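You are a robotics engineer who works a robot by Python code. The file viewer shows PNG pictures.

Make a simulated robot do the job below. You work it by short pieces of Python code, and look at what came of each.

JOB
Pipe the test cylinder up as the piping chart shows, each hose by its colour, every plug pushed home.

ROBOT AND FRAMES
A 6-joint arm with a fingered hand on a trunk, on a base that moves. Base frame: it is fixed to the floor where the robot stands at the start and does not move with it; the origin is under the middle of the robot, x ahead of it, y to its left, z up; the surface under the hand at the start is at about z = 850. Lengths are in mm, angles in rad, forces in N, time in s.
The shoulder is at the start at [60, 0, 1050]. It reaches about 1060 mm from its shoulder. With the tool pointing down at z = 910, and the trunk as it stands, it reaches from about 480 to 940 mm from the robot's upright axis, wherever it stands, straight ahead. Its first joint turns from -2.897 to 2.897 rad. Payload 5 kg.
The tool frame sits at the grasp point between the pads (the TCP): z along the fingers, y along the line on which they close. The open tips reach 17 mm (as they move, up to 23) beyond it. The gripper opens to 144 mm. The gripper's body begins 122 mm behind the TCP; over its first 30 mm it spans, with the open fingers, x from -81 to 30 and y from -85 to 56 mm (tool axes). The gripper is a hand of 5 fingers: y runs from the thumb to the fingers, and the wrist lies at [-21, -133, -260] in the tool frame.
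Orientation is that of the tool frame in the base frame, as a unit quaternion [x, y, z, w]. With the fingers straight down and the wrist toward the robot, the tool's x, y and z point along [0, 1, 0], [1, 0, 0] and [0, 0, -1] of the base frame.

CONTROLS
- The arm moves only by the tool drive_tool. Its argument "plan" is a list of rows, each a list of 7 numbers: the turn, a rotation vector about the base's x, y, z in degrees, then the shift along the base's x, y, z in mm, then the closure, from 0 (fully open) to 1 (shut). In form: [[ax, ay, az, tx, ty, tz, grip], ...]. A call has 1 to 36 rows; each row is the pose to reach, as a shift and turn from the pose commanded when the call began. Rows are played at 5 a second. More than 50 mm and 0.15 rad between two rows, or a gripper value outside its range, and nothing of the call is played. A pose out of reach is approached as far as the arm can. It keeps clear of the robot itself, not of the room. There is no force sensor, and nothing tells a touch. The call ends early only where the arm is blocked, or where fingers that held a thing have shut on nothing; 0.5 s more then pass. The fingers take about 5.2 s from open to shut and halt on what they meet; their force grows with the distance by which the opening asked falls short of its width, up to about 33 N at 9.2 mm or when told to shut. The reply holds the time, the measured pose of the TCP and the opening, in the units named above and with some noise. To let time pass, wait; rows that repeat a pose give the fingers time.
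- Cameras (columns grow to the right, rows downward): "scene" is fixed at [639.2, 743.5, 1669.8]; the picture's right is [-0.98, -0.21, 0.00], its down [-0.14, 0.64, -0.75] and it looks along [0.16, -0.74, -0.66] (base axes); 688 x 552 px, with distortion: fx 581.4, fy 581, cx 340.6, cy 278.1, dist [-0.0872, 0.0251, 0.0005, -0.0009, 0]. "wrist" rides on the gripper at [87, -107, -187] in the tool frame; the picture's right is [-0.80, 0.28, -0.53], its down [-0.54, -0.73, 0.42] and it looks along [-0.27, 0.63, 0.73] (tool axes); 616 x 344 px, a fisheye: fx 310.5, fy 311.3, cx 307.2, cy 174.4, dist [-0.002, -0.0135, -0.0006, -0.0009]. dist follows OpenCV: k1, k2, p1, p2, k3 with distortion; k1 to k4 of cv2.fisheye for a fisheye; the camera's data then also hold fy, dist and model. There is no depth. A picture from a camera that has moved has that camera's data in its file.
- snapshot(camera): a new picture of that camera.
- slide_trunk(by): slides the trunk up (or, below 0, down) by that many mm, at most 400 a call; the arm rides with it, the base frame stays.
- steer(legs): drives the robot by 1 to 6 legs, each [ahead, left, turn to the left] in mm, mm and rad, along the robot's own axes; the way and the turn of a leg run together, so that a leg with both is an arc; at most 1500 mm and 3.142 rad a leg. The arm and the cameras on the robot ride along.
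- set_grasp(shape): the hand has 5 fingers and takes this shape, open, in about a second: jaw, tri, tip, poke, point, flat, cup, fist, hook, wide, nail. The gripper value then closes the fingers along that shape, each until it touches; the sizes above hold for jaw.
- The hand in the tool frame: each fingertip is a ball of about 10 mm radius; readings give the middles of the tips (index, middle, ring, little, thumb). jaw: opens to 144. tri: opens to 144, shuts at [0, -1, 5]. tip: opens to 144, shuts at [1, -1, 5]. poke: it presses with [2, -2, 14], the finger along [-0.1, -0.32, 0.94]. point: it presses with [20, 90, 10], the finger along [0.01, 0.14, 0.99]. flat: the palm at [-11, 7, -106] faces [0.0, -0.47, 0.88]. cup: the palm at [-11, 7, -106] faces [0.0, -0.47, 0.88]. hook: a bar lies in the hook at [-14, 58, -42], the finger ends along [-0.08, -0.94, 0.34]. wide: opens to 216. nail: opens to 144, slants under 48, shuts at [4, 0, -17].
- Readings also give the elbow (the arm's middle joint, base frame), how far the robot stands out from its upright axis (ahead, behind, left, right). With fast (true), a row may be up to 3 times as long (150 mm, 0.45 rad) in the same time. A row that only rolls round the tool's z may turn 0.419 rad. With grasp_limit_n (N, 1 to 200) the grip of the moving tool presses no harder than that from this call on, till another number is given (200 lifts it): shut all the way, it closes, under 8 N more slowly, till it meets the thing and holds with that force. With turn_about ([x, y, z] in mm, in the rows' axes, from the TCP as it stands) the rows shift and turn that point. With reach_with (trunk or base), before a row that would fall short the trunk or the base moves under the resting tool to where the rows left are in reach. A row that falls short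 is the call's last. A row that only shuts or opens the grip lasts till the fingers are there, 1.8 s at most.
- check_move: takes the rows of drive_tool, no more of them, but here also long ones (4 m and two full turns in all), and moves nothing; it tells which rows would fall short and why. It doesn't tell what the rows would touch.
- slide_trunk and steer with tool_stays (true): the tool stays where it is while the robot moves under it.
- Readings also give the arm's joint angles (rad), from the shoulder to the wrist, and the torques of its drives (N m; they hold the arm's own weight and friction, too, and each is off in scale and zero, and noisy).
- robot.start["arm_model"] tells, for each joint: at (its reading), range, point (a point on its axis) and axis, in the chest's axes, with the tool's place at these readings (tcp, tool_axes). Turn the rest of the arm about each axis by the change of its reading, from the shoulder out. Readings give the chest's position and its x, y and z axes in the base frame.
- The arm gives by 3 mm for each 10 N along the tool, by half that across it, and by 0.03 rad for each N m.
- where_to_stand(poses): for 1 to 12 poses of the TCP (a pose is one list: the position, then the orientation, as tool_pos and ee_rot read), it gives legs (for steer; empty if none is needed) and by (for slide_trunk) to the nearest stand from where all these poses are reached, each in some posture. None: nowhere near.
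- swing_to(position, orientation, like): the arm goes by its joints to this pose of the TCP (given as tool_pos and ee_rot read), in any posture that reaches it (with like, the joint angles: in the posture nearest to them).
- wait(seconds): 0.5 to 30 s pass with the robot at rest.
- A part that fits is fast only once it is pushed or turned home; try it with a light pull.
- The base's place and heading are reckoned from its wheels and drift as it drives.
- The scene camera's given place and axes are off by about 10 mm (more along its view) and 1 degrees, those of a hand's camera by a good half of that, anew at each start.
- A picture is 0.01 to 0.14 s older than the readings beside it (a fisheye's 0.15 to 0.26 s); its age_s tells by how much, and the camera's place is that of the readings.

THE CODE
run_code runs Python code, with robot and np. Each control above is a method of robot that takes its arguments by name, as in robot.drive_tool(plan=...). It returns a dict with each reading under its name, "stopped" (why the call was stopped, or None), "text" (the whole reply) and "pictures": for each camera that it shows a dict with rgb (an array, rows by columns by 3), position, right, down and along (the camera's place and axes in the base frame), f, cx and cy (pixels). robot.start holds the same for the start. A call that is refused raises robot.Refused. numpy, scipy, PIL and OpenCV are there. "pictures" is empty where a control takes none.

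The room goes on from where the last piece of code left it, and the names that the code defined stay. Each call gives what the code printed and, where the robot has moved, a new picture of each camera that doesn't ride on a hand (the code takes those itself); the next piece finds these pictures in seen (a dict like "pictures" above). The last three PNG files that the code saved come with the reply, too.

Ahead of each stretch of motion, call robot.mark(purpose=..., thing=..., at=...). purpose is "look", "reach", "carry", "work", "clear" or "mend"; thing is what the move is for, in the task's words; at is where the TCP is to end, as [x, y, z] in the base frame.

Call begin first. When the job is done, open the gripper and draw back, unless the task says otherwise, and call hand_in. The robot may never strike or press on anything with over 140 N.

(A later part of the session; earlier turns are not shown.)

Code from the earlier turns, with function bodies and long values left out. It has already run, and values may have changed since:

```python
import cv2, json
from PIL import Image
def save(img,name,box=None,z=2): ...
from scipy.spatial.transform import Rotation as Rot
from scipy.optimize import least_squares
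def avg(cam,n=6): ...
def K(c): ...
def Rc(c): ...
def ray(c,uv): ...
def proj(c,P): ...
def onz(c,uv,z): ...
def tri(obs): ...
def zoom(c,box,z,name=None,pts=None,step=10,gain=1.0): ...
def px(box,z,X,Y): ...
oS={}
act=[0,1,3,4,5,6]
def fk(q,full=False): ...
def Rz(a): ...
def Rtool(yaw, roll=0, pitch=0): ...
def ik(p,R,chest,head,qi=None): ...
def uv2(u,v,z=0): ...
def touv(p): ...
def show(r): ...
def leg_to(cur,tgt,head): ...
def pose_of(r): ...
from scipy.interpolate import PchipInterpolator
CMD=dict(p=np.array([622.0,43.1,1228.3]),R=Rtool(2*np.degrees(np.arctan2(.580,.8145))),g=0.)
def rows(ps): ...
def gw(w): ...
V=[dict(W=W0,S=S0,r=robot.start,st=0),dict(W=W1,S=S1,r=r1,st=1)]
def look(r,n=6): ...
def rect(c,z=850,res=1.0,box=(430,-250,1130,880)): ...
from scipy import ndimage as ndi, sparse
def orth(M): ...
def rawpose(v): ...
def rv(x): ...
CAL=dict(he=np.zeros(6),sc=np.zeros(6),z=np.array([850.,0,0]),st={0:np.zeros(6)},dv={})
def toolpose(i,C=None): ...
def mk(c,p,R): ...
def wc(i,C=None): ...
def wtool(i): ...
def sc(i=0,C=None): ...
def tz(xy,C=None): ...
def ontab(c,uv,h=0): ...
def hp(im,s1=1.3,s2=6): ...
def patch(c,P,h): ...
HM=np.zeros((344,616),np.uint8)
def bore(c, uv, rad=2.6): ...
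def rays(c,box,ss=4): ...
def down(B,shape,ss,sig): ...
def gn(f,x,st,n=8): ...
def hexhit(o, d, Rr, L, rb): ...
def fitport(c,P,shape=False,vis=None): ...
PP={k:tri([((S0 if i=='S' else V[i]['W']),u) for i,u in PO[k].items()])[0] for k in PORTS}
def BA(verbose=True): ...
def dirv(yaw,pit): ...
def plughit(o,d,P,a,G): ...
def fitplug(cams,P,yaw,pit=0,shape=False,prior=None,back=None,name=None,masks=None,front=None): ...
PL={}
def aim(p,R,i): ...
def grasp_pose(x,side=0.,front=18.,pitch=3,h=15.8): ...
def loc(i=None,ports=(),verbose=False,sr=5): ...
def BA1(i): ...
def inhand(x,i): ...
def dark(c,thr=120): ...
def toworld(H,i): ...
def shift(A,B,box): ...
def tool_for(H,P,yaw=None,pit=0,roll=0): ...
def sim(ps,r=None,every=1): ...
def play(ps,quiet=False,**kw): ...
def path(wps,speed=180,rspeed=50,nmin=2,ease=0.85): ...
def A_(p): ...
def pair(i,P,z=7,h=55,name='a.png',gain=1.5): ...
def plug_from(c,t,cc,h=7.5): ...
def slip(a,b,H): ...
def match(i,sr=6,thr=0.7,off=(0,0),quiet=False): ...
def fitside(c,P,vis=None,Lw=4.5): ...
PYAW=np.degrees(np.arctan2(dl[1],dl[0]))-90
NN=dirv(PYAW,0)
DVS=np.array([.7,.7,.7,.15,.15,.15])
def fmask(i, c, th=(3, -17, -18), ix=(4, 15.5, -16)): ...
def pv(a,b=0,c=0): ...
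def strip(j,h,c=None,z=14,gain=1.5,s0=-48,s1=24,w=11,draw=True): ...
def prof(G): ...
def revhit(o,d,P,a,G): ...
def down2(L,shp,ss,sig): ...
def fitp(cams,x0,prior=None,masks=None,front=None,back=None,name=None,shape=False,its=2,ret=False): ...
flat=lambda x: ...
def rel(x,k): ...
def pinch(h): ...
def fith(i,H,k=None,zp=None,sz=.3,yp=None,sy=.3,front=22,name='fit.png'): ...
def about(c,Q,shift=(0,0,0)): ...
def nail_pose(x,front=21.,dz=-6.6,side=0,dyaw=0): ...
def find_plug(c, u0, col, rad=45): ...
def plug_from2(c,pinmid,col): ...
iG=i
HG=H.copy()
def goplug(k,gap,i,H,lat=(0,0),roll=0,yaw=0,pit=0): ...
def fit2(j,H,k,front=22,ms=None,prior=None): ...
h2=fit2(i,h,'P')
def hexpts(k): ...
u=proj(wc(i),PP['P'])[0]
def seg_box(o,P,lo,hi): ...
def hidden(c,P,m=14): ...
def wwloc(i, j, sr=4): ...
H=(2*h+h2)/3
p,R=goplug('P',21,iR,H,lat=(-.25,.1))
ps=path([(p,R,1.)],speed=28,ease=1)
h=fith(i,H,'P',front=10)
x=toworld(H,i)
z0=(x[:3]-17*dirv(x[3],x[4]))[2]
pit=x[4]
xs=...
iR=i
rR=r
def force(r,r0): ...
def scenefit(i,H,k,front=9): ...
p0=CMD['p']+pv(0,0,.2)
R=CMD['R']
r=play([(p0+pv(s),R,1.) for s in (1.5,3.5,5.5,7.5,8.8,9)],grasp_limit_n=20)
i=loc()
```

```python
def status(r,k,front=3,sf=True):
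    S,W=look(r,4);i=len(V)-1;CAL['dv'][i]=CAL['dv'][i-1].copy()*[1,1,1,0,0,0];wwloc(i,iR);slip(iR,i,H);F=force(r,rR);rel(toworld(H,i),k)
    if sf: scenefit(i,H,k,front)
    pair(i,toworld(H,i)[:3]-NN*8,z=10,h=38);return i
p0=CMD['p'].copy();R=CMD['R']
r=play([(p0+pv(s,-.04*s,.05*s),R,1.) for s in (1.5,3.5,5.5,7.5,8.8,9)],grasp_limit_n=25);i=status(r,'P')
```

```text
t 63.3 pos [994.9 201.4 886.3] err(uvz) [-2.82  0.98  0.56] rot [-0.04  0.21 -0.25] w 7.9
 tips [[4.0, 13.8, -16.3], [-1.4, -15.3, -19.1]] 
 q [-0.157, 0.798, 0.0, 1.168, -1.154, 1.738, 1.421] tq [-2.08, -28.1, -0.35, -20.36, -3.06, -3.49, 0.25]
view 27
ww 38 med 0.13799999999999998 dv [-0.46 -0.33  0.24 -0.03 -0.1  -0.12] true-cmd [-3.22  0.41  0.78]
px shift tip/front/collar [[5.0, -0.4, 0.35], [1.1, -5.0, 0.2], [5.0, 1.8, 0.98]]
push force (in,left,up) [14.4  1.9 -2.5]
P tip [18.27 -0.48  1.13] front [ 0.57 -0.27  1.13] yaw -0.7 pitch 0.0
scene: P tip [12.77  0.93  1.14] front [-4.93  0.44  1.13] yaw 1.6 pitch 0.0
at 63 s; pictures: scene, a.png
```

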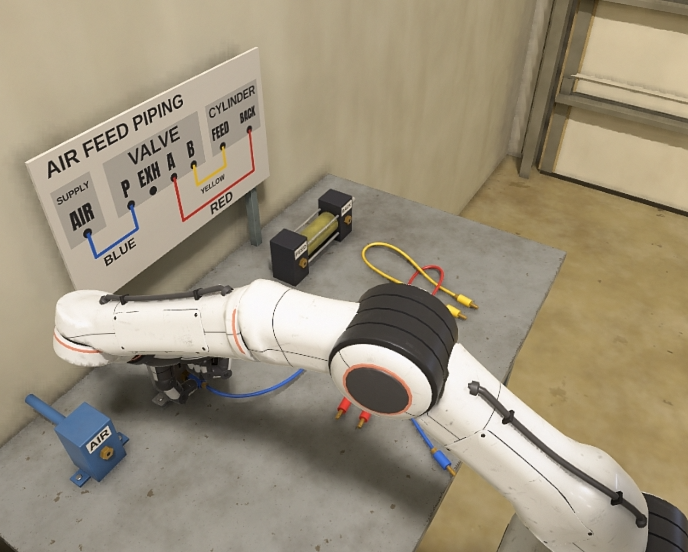

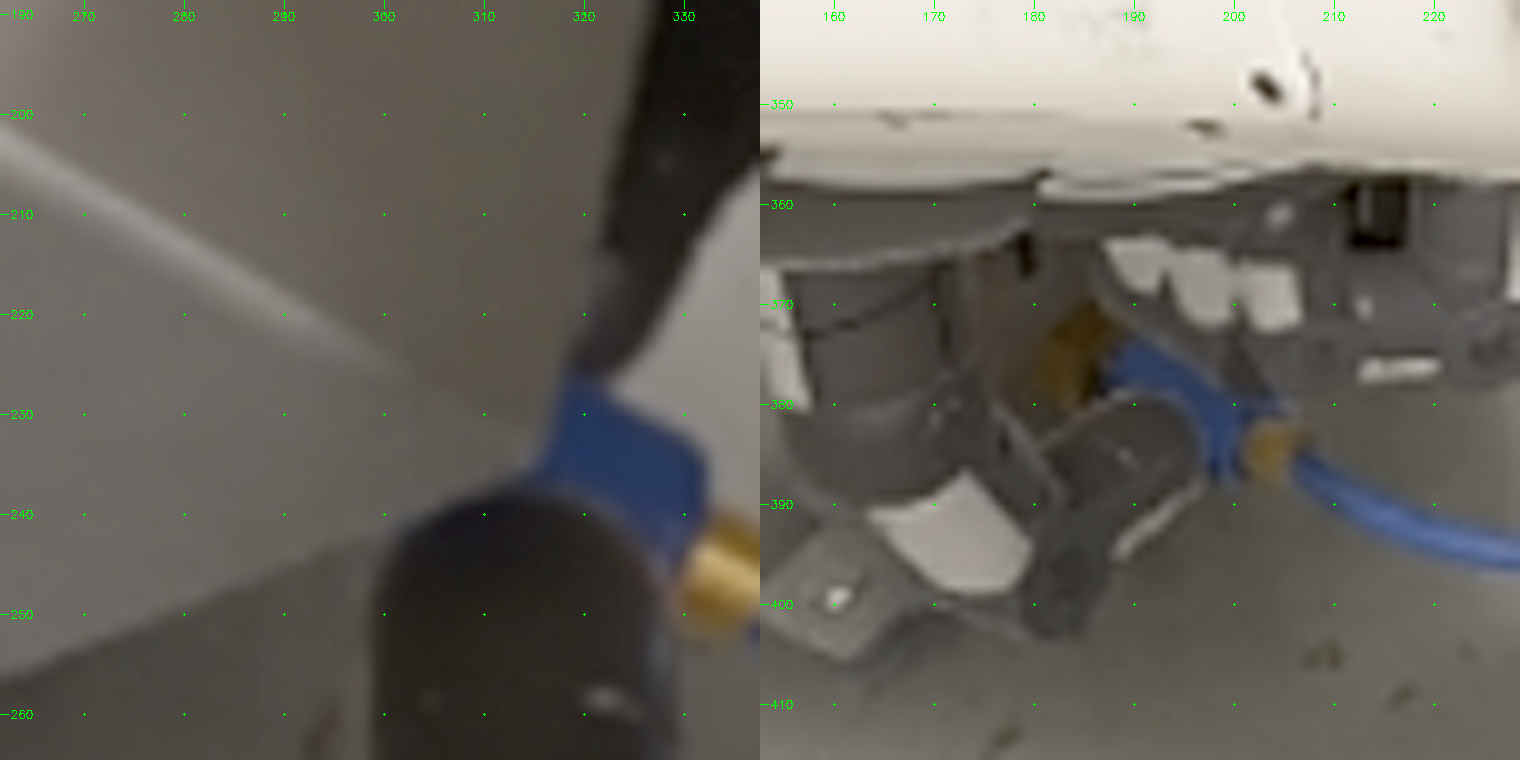

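```python
cpin=CMD['p']+CMD['R']@[2,0,-16];ey=Rtool(PYAW)[:,1]
ps=[about(cpin,rv(ey*a),pv(s,0,-.1*s))+(1.,) for a,s in ((2,.3),(4.5,1.2),(6,2.7),(6.5,4.2),(6.5,5))]
r=play(ps,grasp_limit_n=33);i=status(r,'P')
```

```text
t 64.5 pos [997.7 199.4 885.5] err(uvz) [-6.33  0.09  0.5 ] rot [ 0.12  0.31 -0.6 ] w 7.9
 tips [[5.6, 14.1, -16.2], [-1.4, -15.3, -19.1]] 
 q [-0.164, 0.726, 0.0, 1.295, -1.117, 1.578, 1.604] tq [-3.16, -27.27, -0.23, -25.09, -4.34, -6.24, 0.69]
view 28
ww 47 med 0.11000000000000001 dv [-0.84  0.64 -0.5  -0.03 -0.09 -0.04] true-cmd [-7.12  0.33 -0.05]
px shift tip/front/collar [[5.0, -1.8, 0.42], [3.0, -0.4, 0.2], [5.0, 1.9, 0.92]]
push force (in,left,up) [28.   2.1 -5.1]
P tip [19.31 -0.79  3.93] front [ 1.72 -0.48  1.94] yaw -1.0 pitch 6.5
scene: P tip [19.68 -1.08  3.93] front [ 2.1  -0.5   1.94] yaw -1.9 pitch 6.5
at 65 s; pictures: scene, a.png
```

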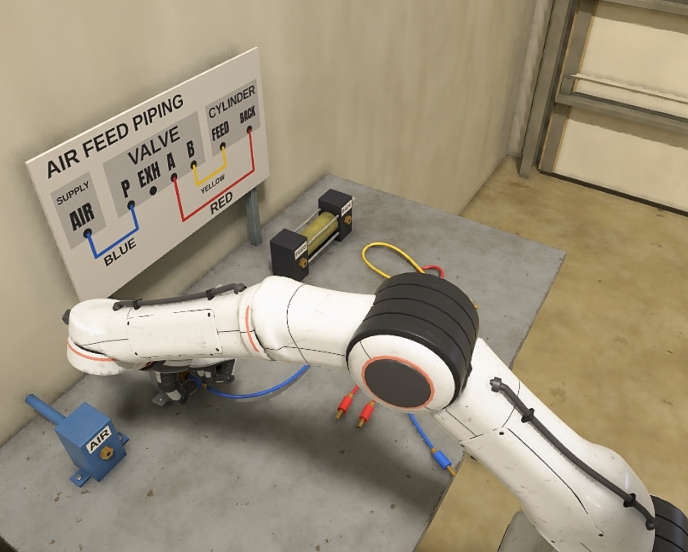

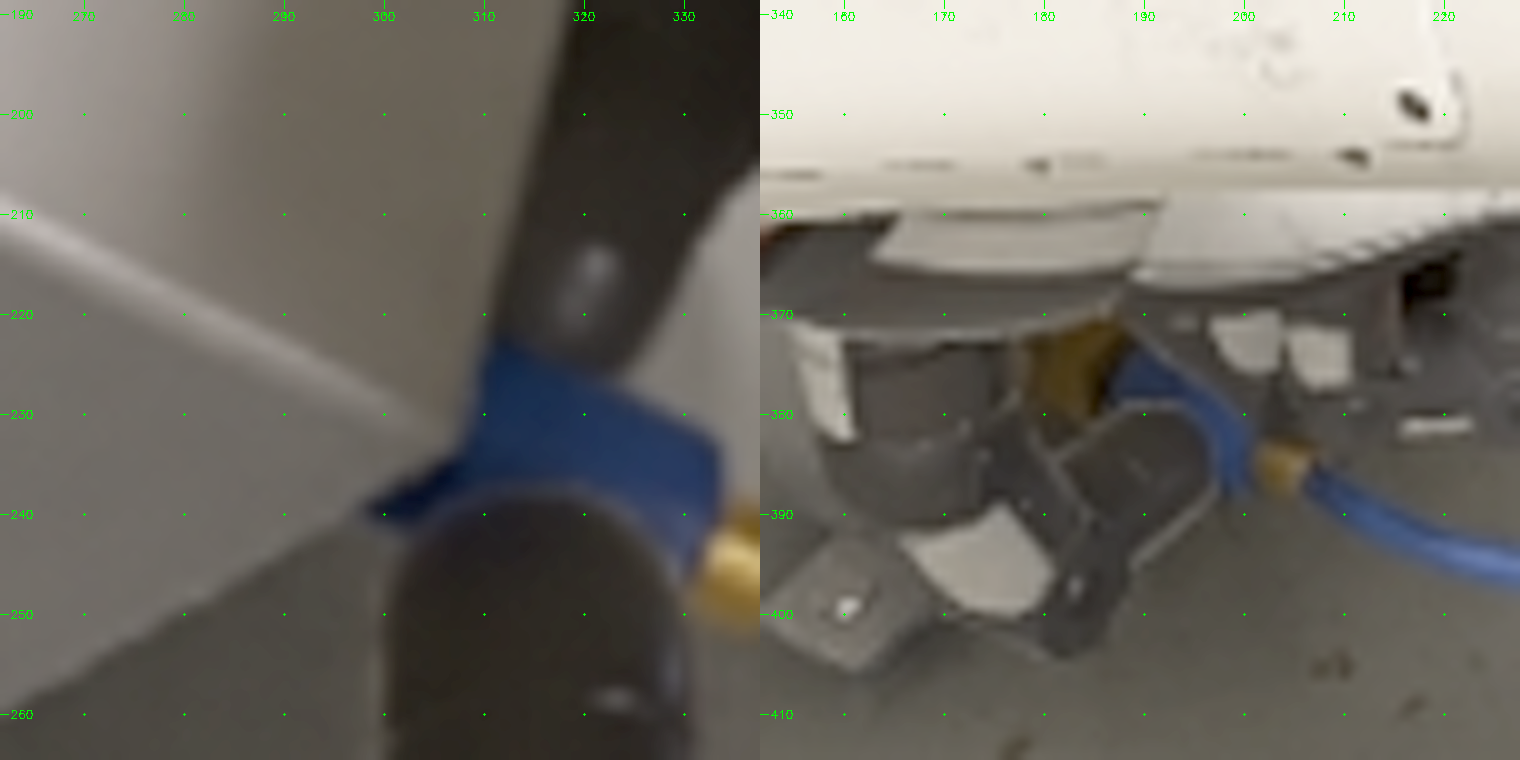

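```python
def axfit(i,k,g0=5,cams='sw',front=-5,name='fit.png',th=(1,-17,-18),mask=True):
    cs=[{'s':sc,'w':wc}[t](i) for t in cams];x=np.r_[PP[k]-NN*g0,PYAW,0];Q=Rz(PYAW).T
    pr=lambda x:list((Q@(x[:3]+8*dirv(x[3],x[4])-PP[k]))[1:]/.05)+[(x[3]-PYAW)/.3,x[4]/.15]
    x=fitp(cs,x,prior=pr,front=[front]*len(cs),masks=[fmask(i,c,th=th) if mask else None for c in cs],name=name);print(i,cams,end=' ');rel(x,k);return x
p0=CMD['p'].copy();R=CMD['R']
robot.mark(purpose='work',thing='light pull on the blue plug in port P',at=(p0+pv(-12)).tolist())
r=play([(p0+pv(s),R,1.) for s in (-2.5,-5.5,-8.5,-10.8,-12,-12.2)]);i=status(r,'P',sf=False)
for j in (25,26,27,28,i):
    for cm in 'sw': axfit(j,'P',{25:14.5,26:8}.get(j,5),cm)
```

```text
t 66.0 pos [994.1 202.3 885.3] err(uvz) [1.52 1.51 0.3 ] rot [ 0.02  0.45 -0.24] w 7.9
 tips [[7.3, 14.4, -15.4], [1.1, -14.7, -18.9]] 
 q [-0.166, 0.705, 0.0, 1.326, -1.117, 1.562, 1.613] tq [-1.56, -25.71, -0.52, -13.79, -1.46, 1.42, -0.74]
view 29
ww 48 med 0.10800000000000001 dv [ 0.4  -0.95  0.38  0.03 -0.02 -0.12] true-cmd [2.27 0.63 0.79]
px shift tip/front/collar [[5.0, -5.0, 0.49], [5.0, 5.0, 0.57], [3.0, -0.3, 0.99]]
push force (in,left,up) [-7.9  2.  -0. ]
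P tip [16.58 -0.17  4.59] front [-1.02  0.01  2.68] yaw -0.6 pitch 6.2
25 s P tip [ 2.51 -0.    0.01] front [-15.19   0.02  -0.01] yaw -0.1 pitch 0.1
25 w P tip [ 3.73 -0.25  0.04] front [-13.96   0.03   0.04] yaw -0.9 pitch -0.0
26 s P tip [ 9.4  -0.07  0.01] front [-8.3   0.09 -0.03] yaw -0.5 pitch 0.1
26 w P tip [10.85 -0.29  0.06] front [-6.83  0.33 -0.15] yaw -2.0 pitch 0.7
27 s P tip [13.33  0.1   0.  ] front [-4.37 -0.12  0.02] yaw 0.7 pitch -0.1
27 w P tip [13.26  0.07 -0.01] front [-4.44 -0.09  0.04] yaw 0.5 pitch -0.2
28 s P tip [12.68  0.04  0.  ] front [-5.02 -0.07  0.01] yaw 0.4 pitch -0.0
28 w P tip [14.34  0.06 -0.  ] front [-3.36 -0.04 -0.07] yaw 0.3 pitch 0.2
29 s P tip [12.95 -0.    0.01] front [-4.75  0.01  0.  ] yaw -0.0 pitch 0.0
29 w P tip [13.83  0.06  0.06] front [-3.86 -0.07 -0.19] yaw 0.4 pitch 0.8
at 66 s; pictures: scene, a.png, fit.png
```

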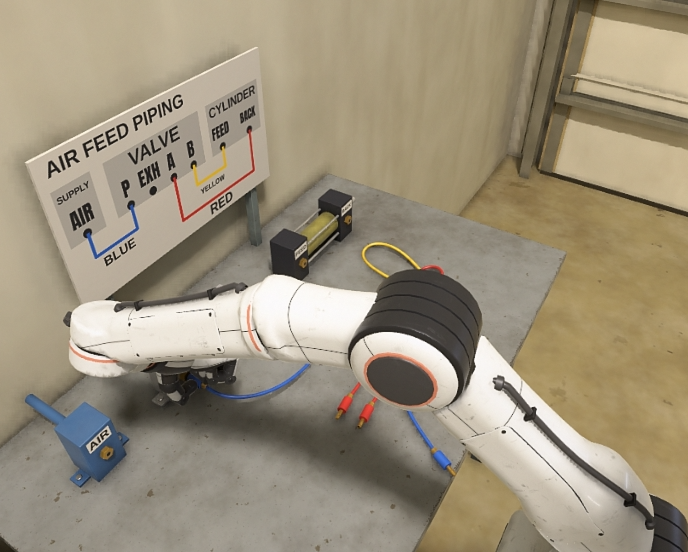

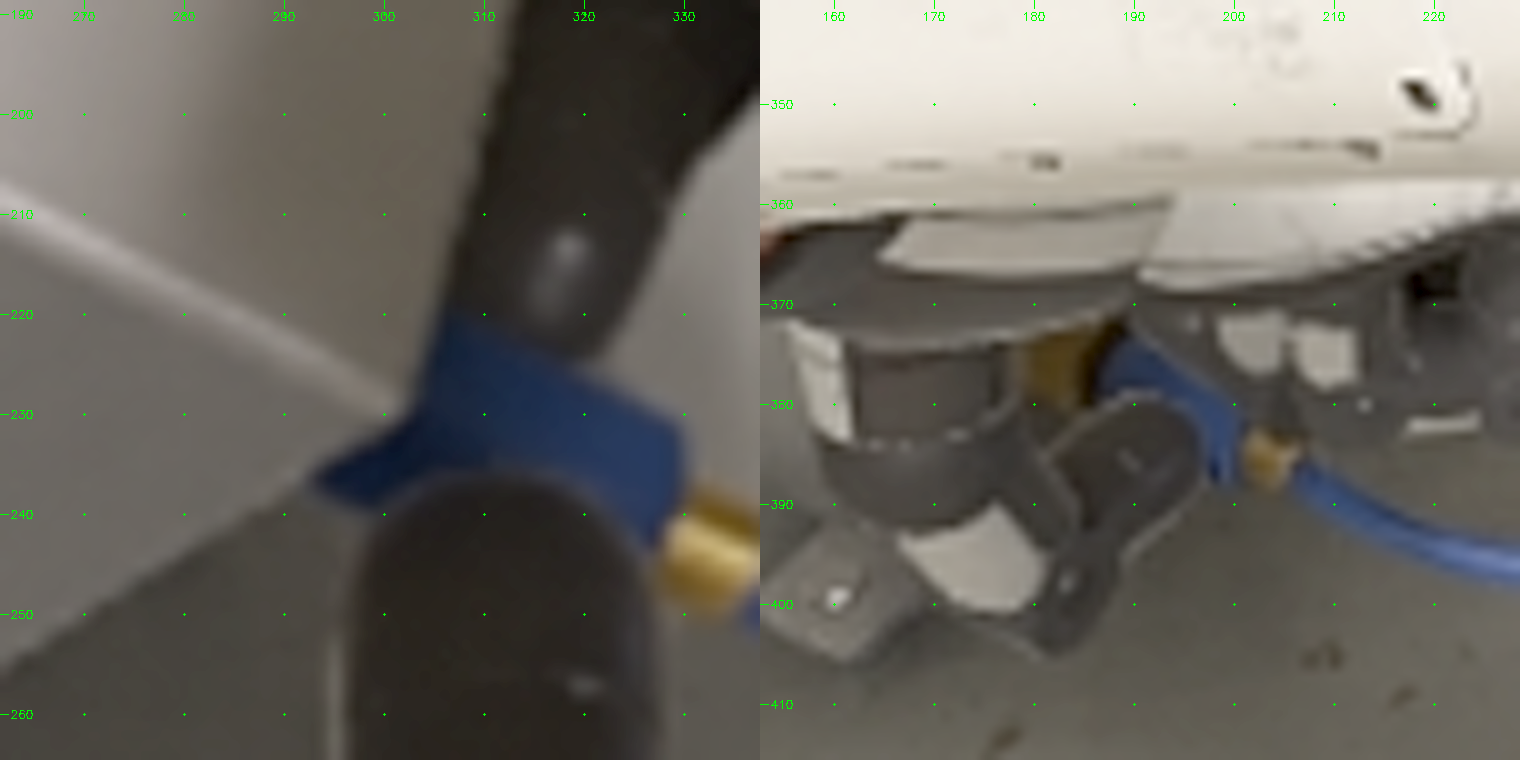

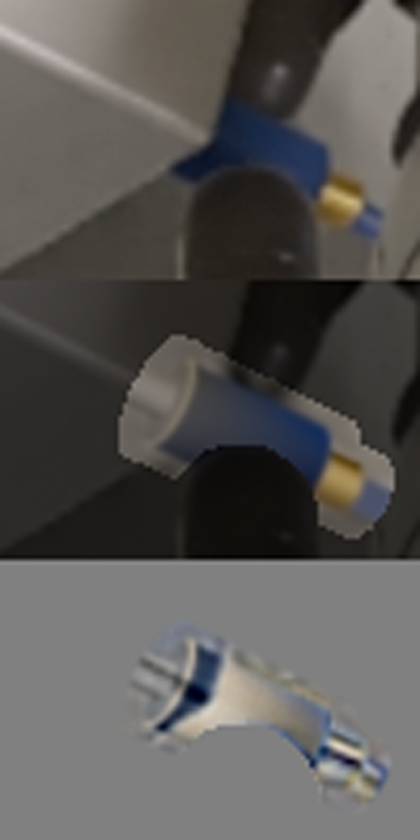

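```python
cS=sc(i);zoom(cS,(400,425,480,495),12,'a.png')
x=plug_from(cS,(451,470),(432.5,446),8);x=fitp([cS],x,prior=flat,name='fit.png',its=3);print(x,touv(x[:3]));PL['B2']=x
print('edge',[touv(ontab(cS,u)) for u in [(415,551),(462,457),(566,253)]])
def nail_pose(x,front=23.,dz=-6.6,side=0,dyaw=0,pitch=5):
    Rp=Rtool(x[3]);c=x[:3]-(front-3.5)*Rp[:,0];c[2]=tz(c)[0]+dz+16.5;R=Rtool(x[3]+dyaw,-1.5,pitch);return c+(side+.3)*Rp[:,1]-R@[3.5,0,-16.5],R
p,R=nail_pose(x);print(touv(p),touv(p+R@[3,-24,-7]))
up=CMD['p']+pv(-10,0,45)
ps=[(CMD['p'],CMD['R'],gw(26))]
g0=CMD['g'];CMD['g']=gw(26)
ps+=path([(CMD['p']+pv(-4,0,22),CMD['R'],gw(26),60),(uv2(770,505,965),Rtool(25),gw(26)),(uv2(660,470,960),Rtool(85),gw(26)),(p+[0,0,22],R,gw(26))],speed=170,rspeed=50,ease=1);CMD['g']=g0
sim(ps+[(p,R,0)],every=2)
```

```text
[574.79 243.95 857.53 129.47   0.  ] [462.59 419.41 857.53]
edge [array([440.69, 565.13, 849.65]), array([442.24, 390.08, 849.6 ]), array([ 435.79, -221.76,  849.42])]
[481.38 408.83 842.81] [466.73 389.44 849.42]
0 [871. 516. 885.] [-0.16  0.69  0.    1.35 -1.11  1.54  1.63] 0.0 0.03
2 [870. 516. 890.] [-0.16  0.69  0.    1.35 -1.12  1.55  1.62] 0.0 0.01
4 [867. 517. 904.] [-0.17  0.66  0.    1.35 -1.12  1.57  1.6 ] 0.0 0.01
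6 [846. 516. 930.] [-0.16  0.49  0.    1.57 -1.1   1.35  1.49] 0.0 0.14
8 [792. 510. 960.] [-0.13  0.2   0.    1.89 -1.04  1.03  1.29] 0.0 0.17
10 [744. 497. 965.] [-0.01 -0.02  0.    2.14 -0.81  0.64  0.87] 0.0 0.25
12 [699. 483. 963.] [ 0.2  -0.15  0.    2.28  0.06  0.44 -0.35] 0.0 0.75
14 [648. 466. 958.] [ 0.43 -0.18  0.    2.32  0.56  0.75 -1.46] 0.0 0.43
16 [590. 446. 934.] [ 0.62 -0.14  0.    2.35  0.54  1.05 -2.  ] 0.0 0.25
18 [536. 428. 901.] [ 0.77 -0.05  0.    2.36  0.43  1.25 -2.38] 0.0 0.17
20 [496. 414. 875.] [ 0.85  0.03  0.    2.36  0.33  1.33 -2.6 ] 0.0 0.09
22 [481. 409. 865.] [ 0.88  0.06  0.    2.36  0.29  1.36 -2.67] 0.0 0.02
23 [481. 409. 843.] [ 0.88  0.11  0.    2.37  0.33  1.3  -2.7 ] 0.0 0.06
at 66 s; pictures: a.png, fit.png
```

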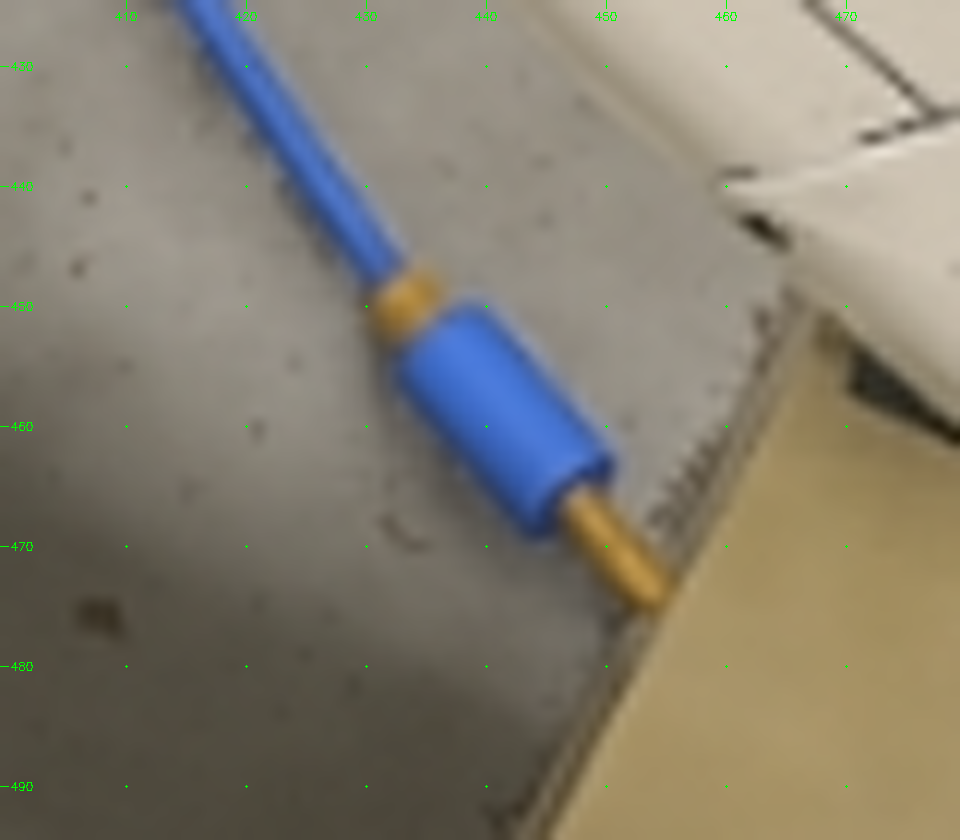

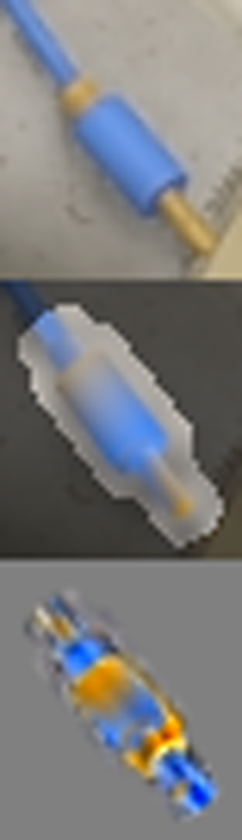

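```python
def fit_table(c,t,cc,name='fit.png',**kw):
    x=plug_from(c,t,cc,8);x=fitplug([c],x[:3],x[3],0,prior=flat);x=fitp([c],x,prior=flat,name=name,**kw);print('plug',x,touv(x[:3]));return x
x=fit_table(cS,(454.5,474),(433.5,450));PL['B2']=x
p,R=nail_pose(x);OFF=np.array([.2,1.2,.6])
robot.mark(purpose='clear',thing='blue hose plug in port P',at=(CMD['p']+pv(-4,0,22)).tolist())
r=play([(CMD['p']+pv(1.5),CMD['R'],1.),(CMD['p']+pv(1.5),CMD['R'],gw(26))][1:]+[(CMD['p']+pv(1.5),CMD['R'],gw(26.5))],grasp_limit_n=12)
if r['grip_width']>21:
    robot.mark(purpose='reach',thing='second blue hose plug',at=p.tolist())
    r=play(path([(CMD['p']+pv(-4,0,22),CMD['R'],gw(26),90),(uv2(770,505,975),Rtool(25),gw(26)),(uv2(660,470,965),Rtool(85),gw(26)),(p-OFF+[0,0,22],R,gw(26))],speed=170,rspeed=50,ease=1))
    S,W=look(r);i=loc();pair(i,x[:3]);axfit(i,'P',4,'s',front=4,name='b.png',mask=False)
```

```text
plug [568.47 248.73 857.52 133.76   0.  ] [455.05 421.84 857.52]
t 66.8 pos [994.3 202.2 884.8] err(uvz) [ 0.24  1.5  -0.2 ] rot [ 0.16  0.54 -0.12] w 13.1
 tips [[7.2, 16.7, -15.0], [1.3, -18.8, -18.6]] 
 q [-0.166, 0.705, 0.0, 1.328, -1.117, 1.562, 1.611] tq [-0.1, -26.87, -0.03, -16.18, -2.49, -0.28, -0.13]
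at 67 s; pictures: scene, fit.png
```

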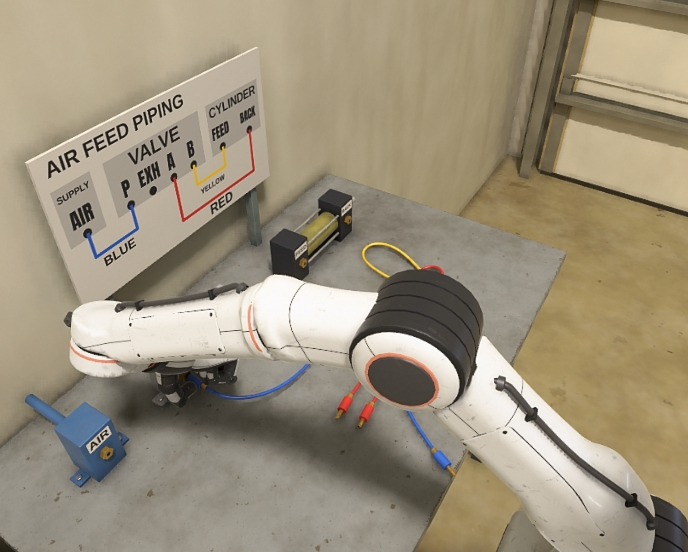

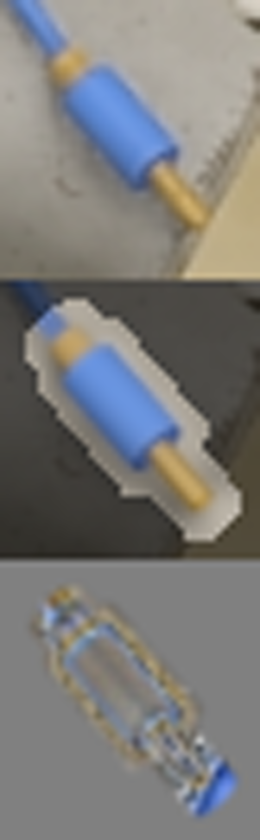

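```python
robot.mark(purpose='reach',thing='second blue hose plug',at=p.tolist())
r=play(path([(CMD['p']+pv(-4,0,22),CMD['R'],gw(26.5),70),(uv2(770,505,975),Rtool(25),gw(26.5)),(uv2(660,470,965),Rtool(85),gw(26.5)),(p-OFF+[0,0,22],R,gw(26.5))],speed=170,rspeed=50,ease=1))
S,W=look(r);i=loc();pair(i,x[:3]);axfit(i,'P',4,'s',front=4,name=None,mask=False)
u=proj(sc(i),PP['P'])[0];zoom(S,np.r_[u-[15,18],u+[35,22]],18,'b.png',gain=1.2)
xw=fitp([sc(i),wc(i)],x,prior=flat,masks=[fmask(i,c,th=(3,-24,-18)) for c in (sc(i),wc(i))],name='fit.png');print(xw,inhand(xw,i))
```

```text
Traceback (most recent call last):
  File "code57", line 3, in <module>
    r=play(path([(CMD['p']+pv(-4,0,22),CMD['R'],gw(26.5),70),(uv2(770,505,975),Rtool(25),gw(26.5)),(uv2(660,470,965),Rtool(85),gw(26.5)),(p-OFF+[0,0,22],R,gw(26.5))],speed=170,rspeed=50,ease=1))
  File "code26", line 5, in play
    r=robot.drive_tool(plan=rows(ps),**kw)
Refused: row 6 steps farther than a row can; nothing moved
at 67 s; pictures: scene
```

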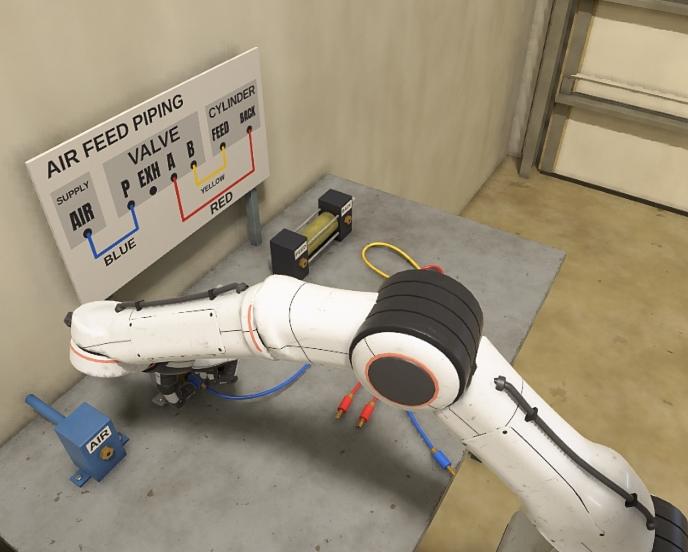

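```python
def path(wps,speed=180,rspeed=40,ramp=.7):
    P=[CMD['p']]+[np.array(w[0],float) for w in wps];Rs=[CMD['R']]+[w[1] for w in wps];G=[CMD['g']]+[w[2] for w in wps]
    dR=[Rot.from_matrix(Rs[i+1]@Rs[i].T).as_rotvec() for i in range(len(wps))]
    dt=[max(np.linalg.norm(P[i+1]-P[i])/(wps[i][3] if len(wps[i])>3 else speed),np.degrees(np.linalg.norm(dR[i]))/rspeed,abs(G[i+1]-G[i])*5.2,0.02) for i in range(len(wps))]
    t=np.r_[0,np.cumsum(dt)];n=max(3,int(np.ceil((t[-1]+ramp)*5)));tt=(np.arange(n*20)+.5)/100;T=n/5
    sm=lambda u:(lambda u:u*u*(3-2*u))(np.clip(u,0,1));v=np.minimum(sm(tt/(ramp*.8)),sm((T-tt)/(ramp*1.2)));s=(np.cumsum(v)/v.sum())[19::20]
    f=PchipInterpolator(t,np.array(P));out=[]
    for x in s*t[-1]:
        i=min(np.searchsorted(t,x,side='right')-1,len(wps)-1);a=(x-t[i])/dt[i]
        out.append((f(x),Rot.from_rotvec(dR[i]*a).as_matrix()@Rs[i],G[i]+a*(G[i+1]-G[i])))
    return out
ps=path([(CMD['p']+pv(-4,0,22),CMD['R'],gw(26.5),50),(uv2(770,505,975),Rtool(25),gw(26.5)),(uv2(660,470,965),Rtool(85),gw(26.5)),(p-OFF+[0,0,22],R,gw(26.5))],speed=170,rspeed=42);print(len(ps))
r=play(ps)
S,W=look(r);i=loc();pair(i,x[:3]);axfit(i,'P',4,'s',front=4,name=None,mask=False)
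u=proj(sc(i),PP['P'])[0];zoom(S,np.r_[u-[15,18],u+[35,22]],18,'b.png',gain=1.2)
xw=fitp([sc(i),wc(i)],x,prior=flat,masks=[fmask(i,c,th=(3,-24,-18)) for c in (sc(i),wc(i))],name='fit.png');print(xw,inhand(xw,i))
```

```text
26
t 73.4 pos [584.2 232.1 864.2] err(uvz) [ 0.59 -0.19 -0.  ] rot [-0.22 -0.15 -0.26] w 25.9
 tips [[3.3, 24.0, -16.5], [3.8, -25.2, -17.2]] 
 q [0.866, 0.063, 0.0, 2.358, 0.253, 1.381, -2.714] tq [-0.77, -12.02, 0.36, -13.07, 1.8, 2.4, -0.21]
view 30
30 24 [-0.03 -1.12] [0.36 0.28]
30 24 [0.03 0.03] [0.15 0.23]
dv [-0.72  0.9   0.2   0.11 -0.04 -0.09] true [583.64 233.06 864.5 ] [474.53 412.04 864.5 ] ypr [133.42  -4.81  -1.58]
30 s P tip [13.56 -0.03  0.04] front [-4.14 -0.05  0.01] yaw 0.1 pitch 0.1
[568.58 248.96 857.53 134.32  -0.01] [21.23 -0.26  8.78 -1.03  4.8 ]
at 73 s; pictures: scene, a.png, b.png, fit.png
```

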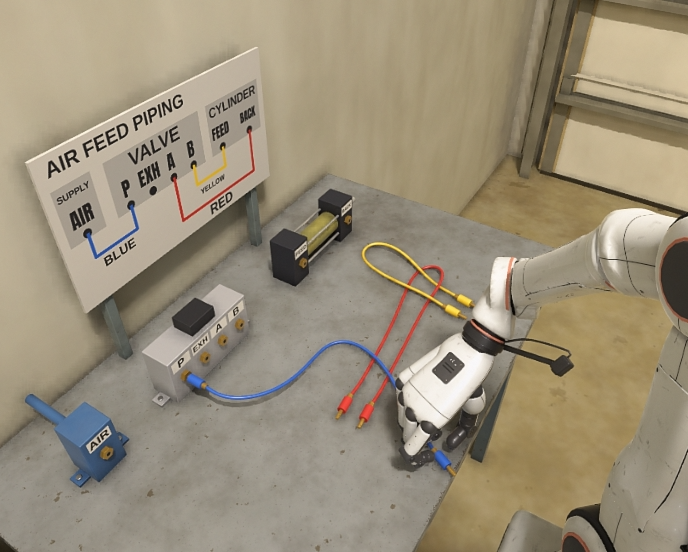

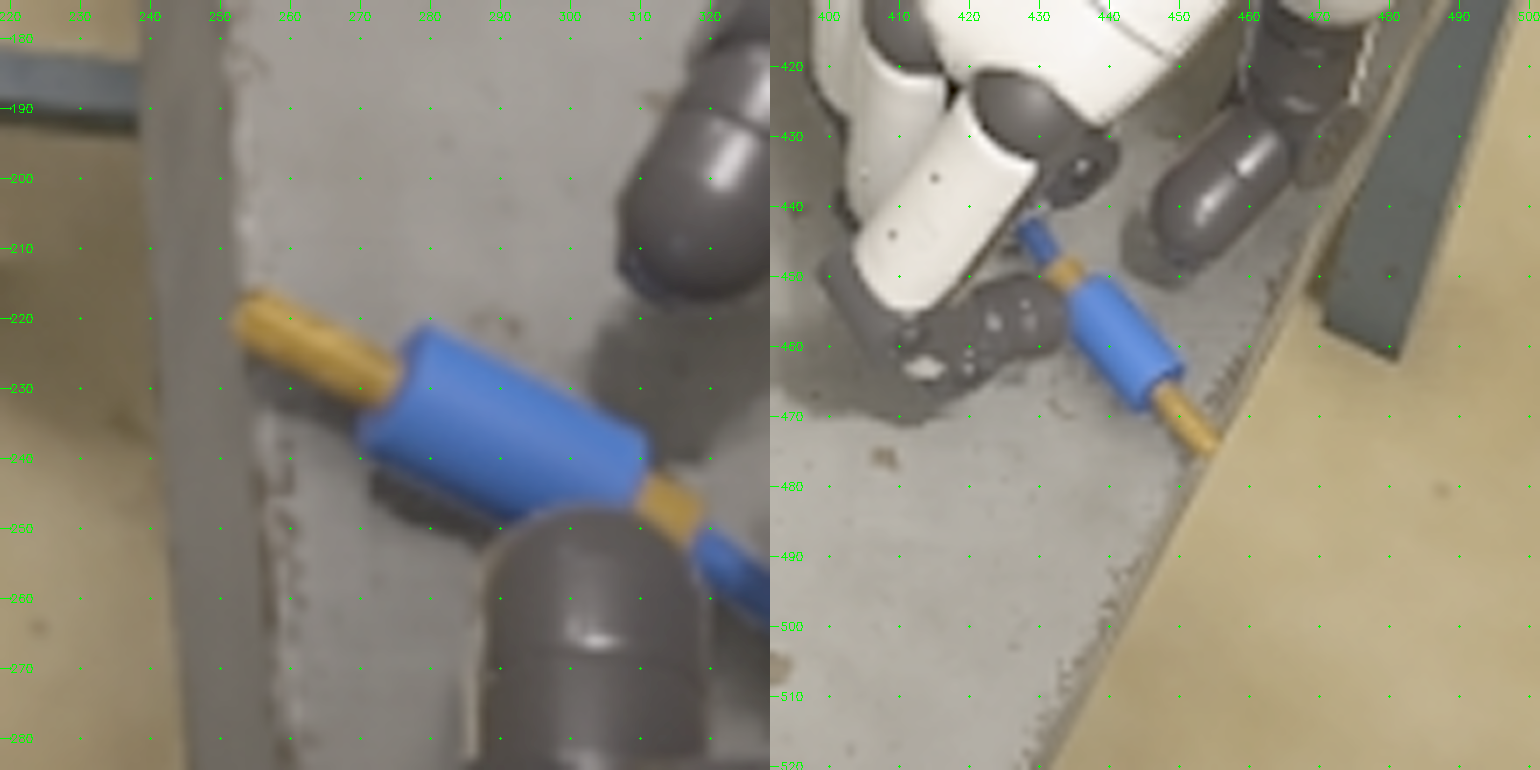

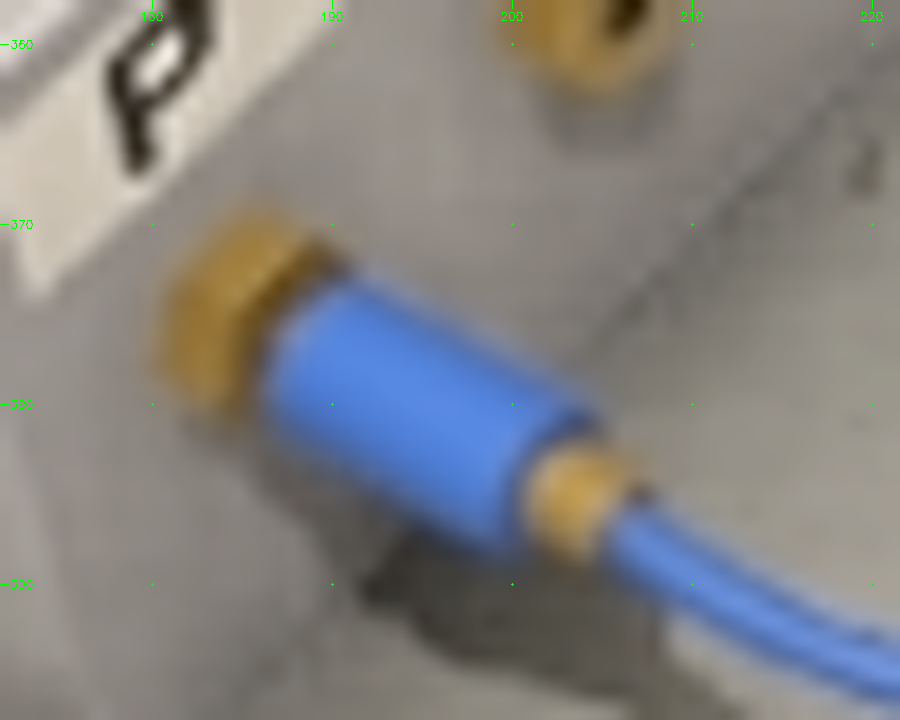

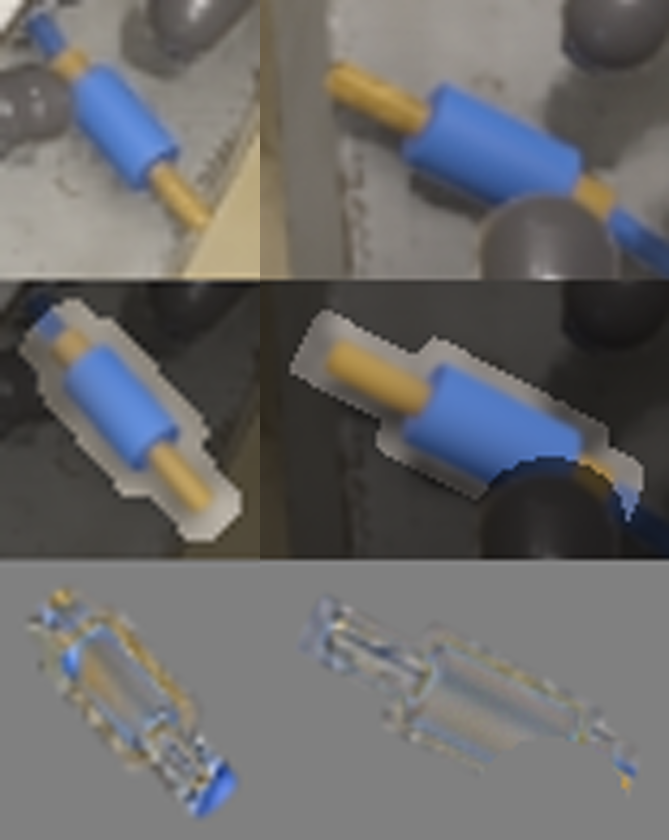

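```python
def pinch_now(x,i,thing,g=None,**kw):
    global iG,HG,H,r,S,W
    p,R=aim(*nail_pose(x,**kw),i);g=CMD['g'] if g is None else g
    robot.mark(purpose='reach',thing=thing,at=p.tolist())
    ps=path([(p,R,g)],speed=45,ramp=.4)+[(p,R,1.)]
    r=play(ps,grasp_limit_n=12);S,W=look(r);i=loc();iG=i
    x=fitplug([wc(i)],x[:3],x[3],0,prior=flat,masks=[fmask(i,wc(i))])
    x=fitp([wc(i)],x,prior=flat,masks=[fmask(i,wc(i))],name='fit.png');H=inhand(x,i);HG=H.copy();print(x,H,pinch(H));pair(i,x[:3]-12*dirv(x[3],0));return i
i=pinch_now(xw,i,'second blue hose plug',g=gw(23))
```

```text
t 76.1 pos [585.1 234.7 843.1] err(uvz) [0.42 1.46 0.59] rot [-0.23 -0.27 -0.29] w 10.2
 tips [[4.2, 14.1, -16.1], [2.7, -16.5, -18.4]] 
 q [0.859, 0.115, 0.0, 2.365, 0.281, 1.33, -2.738] tq [-0.37, -12.92, 0.18, -11.42, 1.57, 2.02, -0.3]
view 31
31 20 [-0.87 -0.49] [0.54 0.31]
31 24 [ 0.04 -0.05] [0.22 0.28]
dv [ 0.1   0.02  0.23  0.05 -0.17 -0.08] true [585.13 234.66 843.23] [475.42 414.03 843.23] ypr [134.34  -4.82  -1.58]
[568.1  249.24 857.53 137.19  -0.01] [ 23.46  -1.64 -12.42  -2.99   4.74] [  3.5   -0.6  -14.08]
at 76 s; pictures: scene, fit.png, a.png
```

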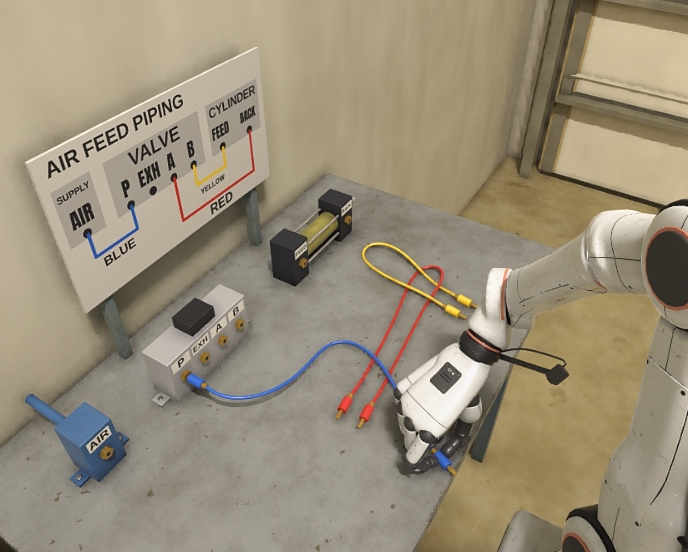

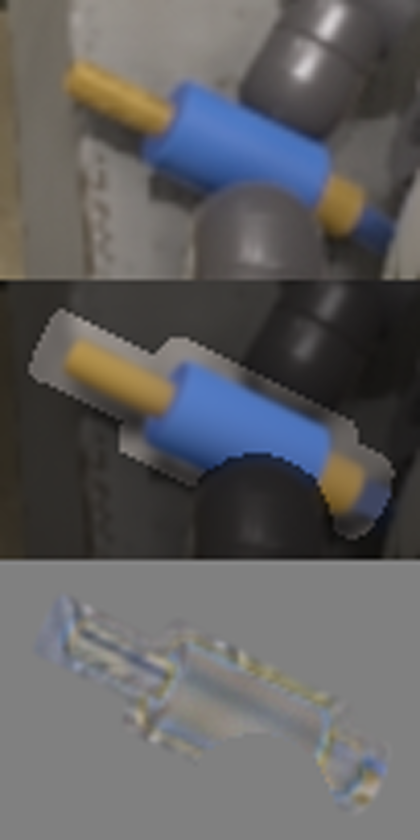

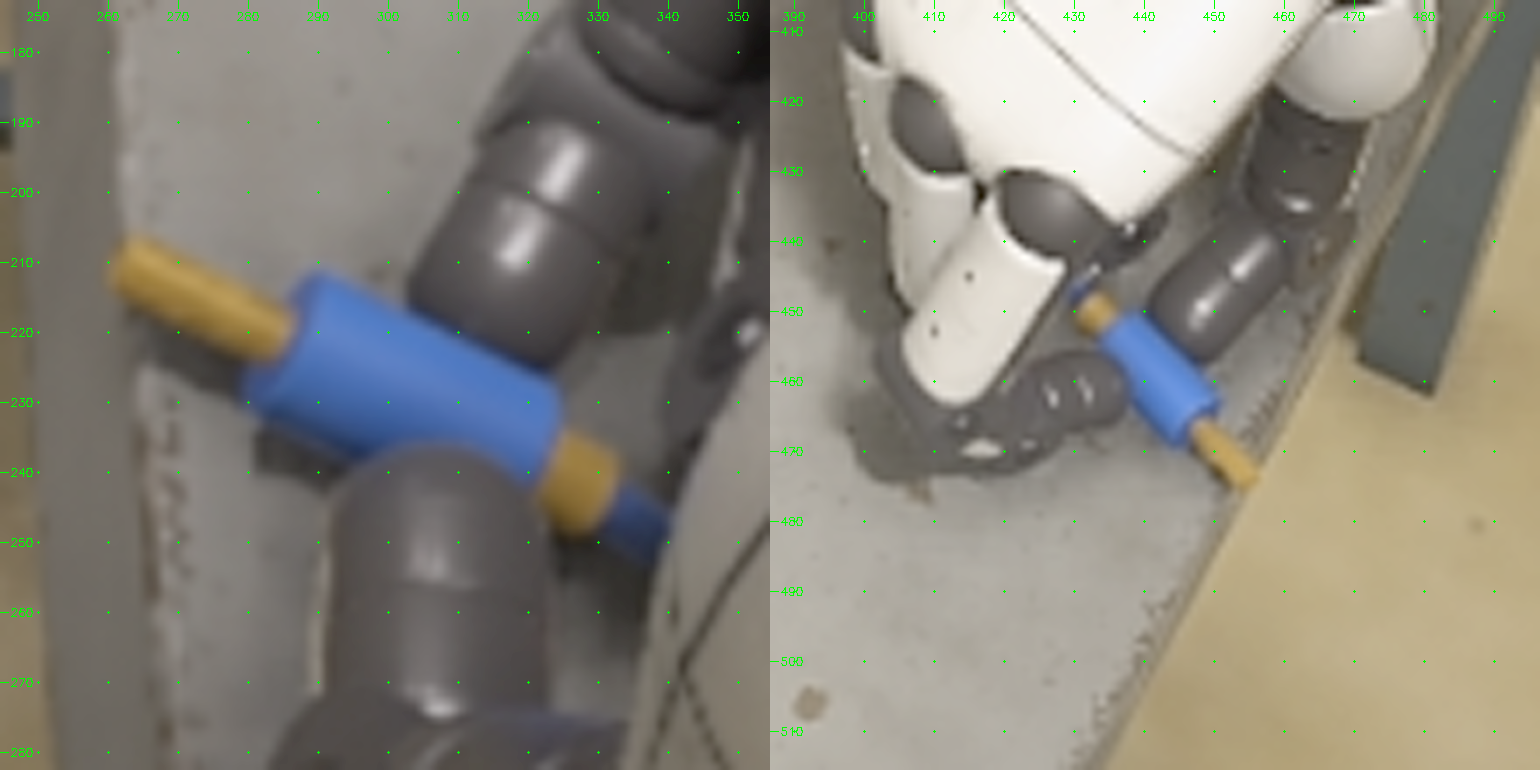

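```python
Hx=H+[0,-.5,-1.2,-1,-3.5]
p,R=goplug('AIR',58,None,Hx)
ps=path([(CMD['p']+uv2(4,2,18),CMD['R'],1.,40),(uv2(570,470,970),Rtool(115,0,5),1.),(uv2(665,620,1010),Rtool(60,0,5),1.),(uv2(725,715,960),Rtool(5,0,3),1.),(p,R,1.)],speed=140,rspeed=40);print(len(ps))
sim(ps,every=2);print(robot.check_move(plan=rows(ps))['text'])
```

```text
30
0 [475. 413. 843.] [ 0.86  0.12  0.    2.36  0.27  1.33 -2.74] 0.0 0.01
2 [477. 414. 853.] [ 0.85  0.1   0.    2.35  0.26  1.36 -2.72] 0.0 0.02
4 [489. 420. 880.] [ 0.83  0.02  0.    2.35  0.28  1.38 -2.62] 0.0 0.08
6 [523. 440. 926.] [ 0.74 -0.09  0.    2.33  0.32  1.38 -2.4 ] 0.0 0.12
8 [563. 465. 966.] [ 0.62 -0.16  0.    2.28  0.37  1.32 -2.12] 0.0 0.14
10 [595. 497. 984.] [ 0.49 -0.25  0.    2.32  0.46  1.1  -1.73] 0.0 0.23
12 [623. 543. 998.] [ 0.27 -0.35  0.    2.36  0.42  0.8  -1.13] 0.0 0.33
14 [ 649.  591. 1008.] [-0.01 -0.36  0.    2.35 -0.01  0.6  -0.23] 0.0 0.49
16 [ 670.  629. 1010.] [-0.24 -0.29  0.    2.28 -0.61  0.67  0.65] 0.0 0.39
18 [ 685.  662. 1001.] [-0.42 -0.16  0.    2.18 -0.94  0.92  1.16] 0.0 0.21
20 [699. 692. 985.] [-0.53  0.02  0.    2.04 -1.07  1.17  1.43] 0.0 0.12
22 [718. 712. 966.] [-0.58  0.21  0.    1.86 -1.11  1.4   1.59] 0.0 0.11
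24 [749. 717. 941.] [-0.55  0.4   0.    1.66 -1.11  1.57  1.67] 0.0 0.1
26 [791. 705. 906.] [-0.49  0.61  0.    1.43 -1.11  1.71  1.7 ] 0.0 0.11
28 [814. 695. 887.] [-0.45  0.72  0.    1.3  -1.12  1.79  1.7 ] 0.0 0.04
29 [815. 695. 886.] [-0.45  0.73  0.    1.29 -1.12  1.8   1.7 ] 0.0 0.01
every row is in reach
fingertips at the last pose, as now bent (base frame): [[997.0, 374.0, 901.0], [989.0, 399.0, 961.0], [970.0, 412.0, 971.0], [955.0, 419.0, 979.0], [1008.0, 403.0, 903.0]]
at 76 s; pictures: scene
```

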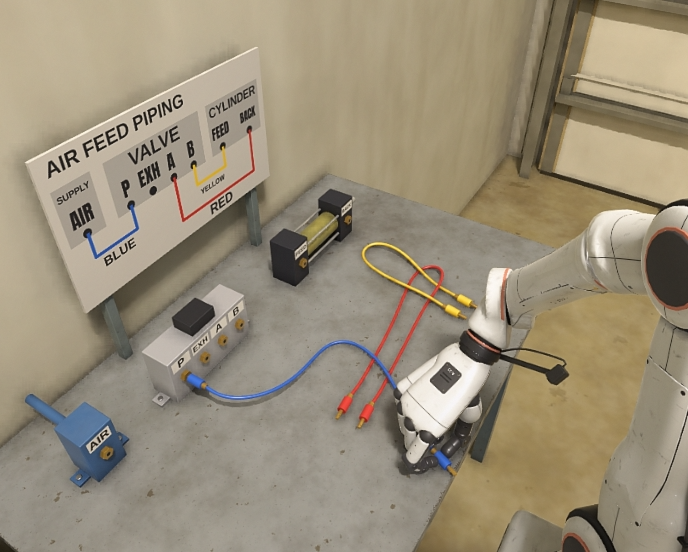

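```python
robot.mark(purpose='carry',thing='second blue hose plug to port AIR',at=p.tolist())
r=play(ps);S,W=look(r);i=loc();slip(iG,i,H)
def standoff_check(i,k,ks=None):
    global h
    h=fitplug([wtool(i)],Hx[:3],Hx[3],Hx[4],masks=[fmask(i,wc(i))],prior=lambda x:[(pinch(x)[2]-pinch(HG)[2])/.05]);h=fith(i,h,k,zp=pinch(HG)[2],yp=pinch(HG)[1],name=None)
    Image.fromarray(np.vstack([strip(iG,HG),strip(i,HG),strip(i,h)])).save('b.png')
    for kk in ks or [k]:
        u,x_,e=fitside(wc(i),PP[kk]);o,d=ray(wc(i),u);P=o+d*((PP[kk]-o)@d);print('hex',kk,u,'offset',Rz(PYAW).T@(P-PP[kk]),round(e,1))
    u=proj(wc(i),PP[k])[0];u=np.maximum(u,31)
    zoom(V[i]['W'],np.r_[u-[30,30],345,275],6,'c.png',pts=np.r_[proj(wc(i),hexpts(k)),proj(wc(i),[PP[k]-NN*s for s in range(10,110,10)])],gain=1.6,step=20)
    pair(i,toworld(h,i)[:3])
if not r['stopped']: standoff_check(i,'AIR')
```

```text
t 83.3 pos [997.8 389.4 883.9] err(uvz) [-0.98  1.35 -1.72] rot [0.1  0.18 0.02] w 10.3
 tips [[4.8, 13.8, -16.5], [2.7, -16.5, -18.4]] 
 q [-0.45, 0.726, 0.0, 1.293, -1.114, 1.798, 1.703] tq [0.57, -27.25, -0.05, -15.85, -2.13, 0.06, -0.04]
view 32
32 44 [-0.73  0.82] [0.52 0.4 ]
32 46 [0.03 0.01] [0.33 0.38]
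dv [ 1.22 -0.38  0.5   0.01  0.04 -0.11] true [999.3  388.8  884.63] [815.86 695.81 884.63] ypr [-23.94  -0.98   0.11]
px shift tip/front/collar [[0.6, 1.9, 0.99], [-0.7, 0.5, 0.99], [-0.6, 0.0, 0.97]]
32 in hand [ 23.44  -2.05 -11.8   -3.36   5.95] pinch [  3.5   -0.88 -13.88]
AIR tip [-39.45  -0.3   -5.04] front [-57.09  -0.06  -3.51] yaw -0.8 pitch -5.0
hex AIR [210.42 180.43] offset [ 0.34  0.16 -0.11] 1.2
at 83 s; pictures: scene, b.png, c.png, a.png
```

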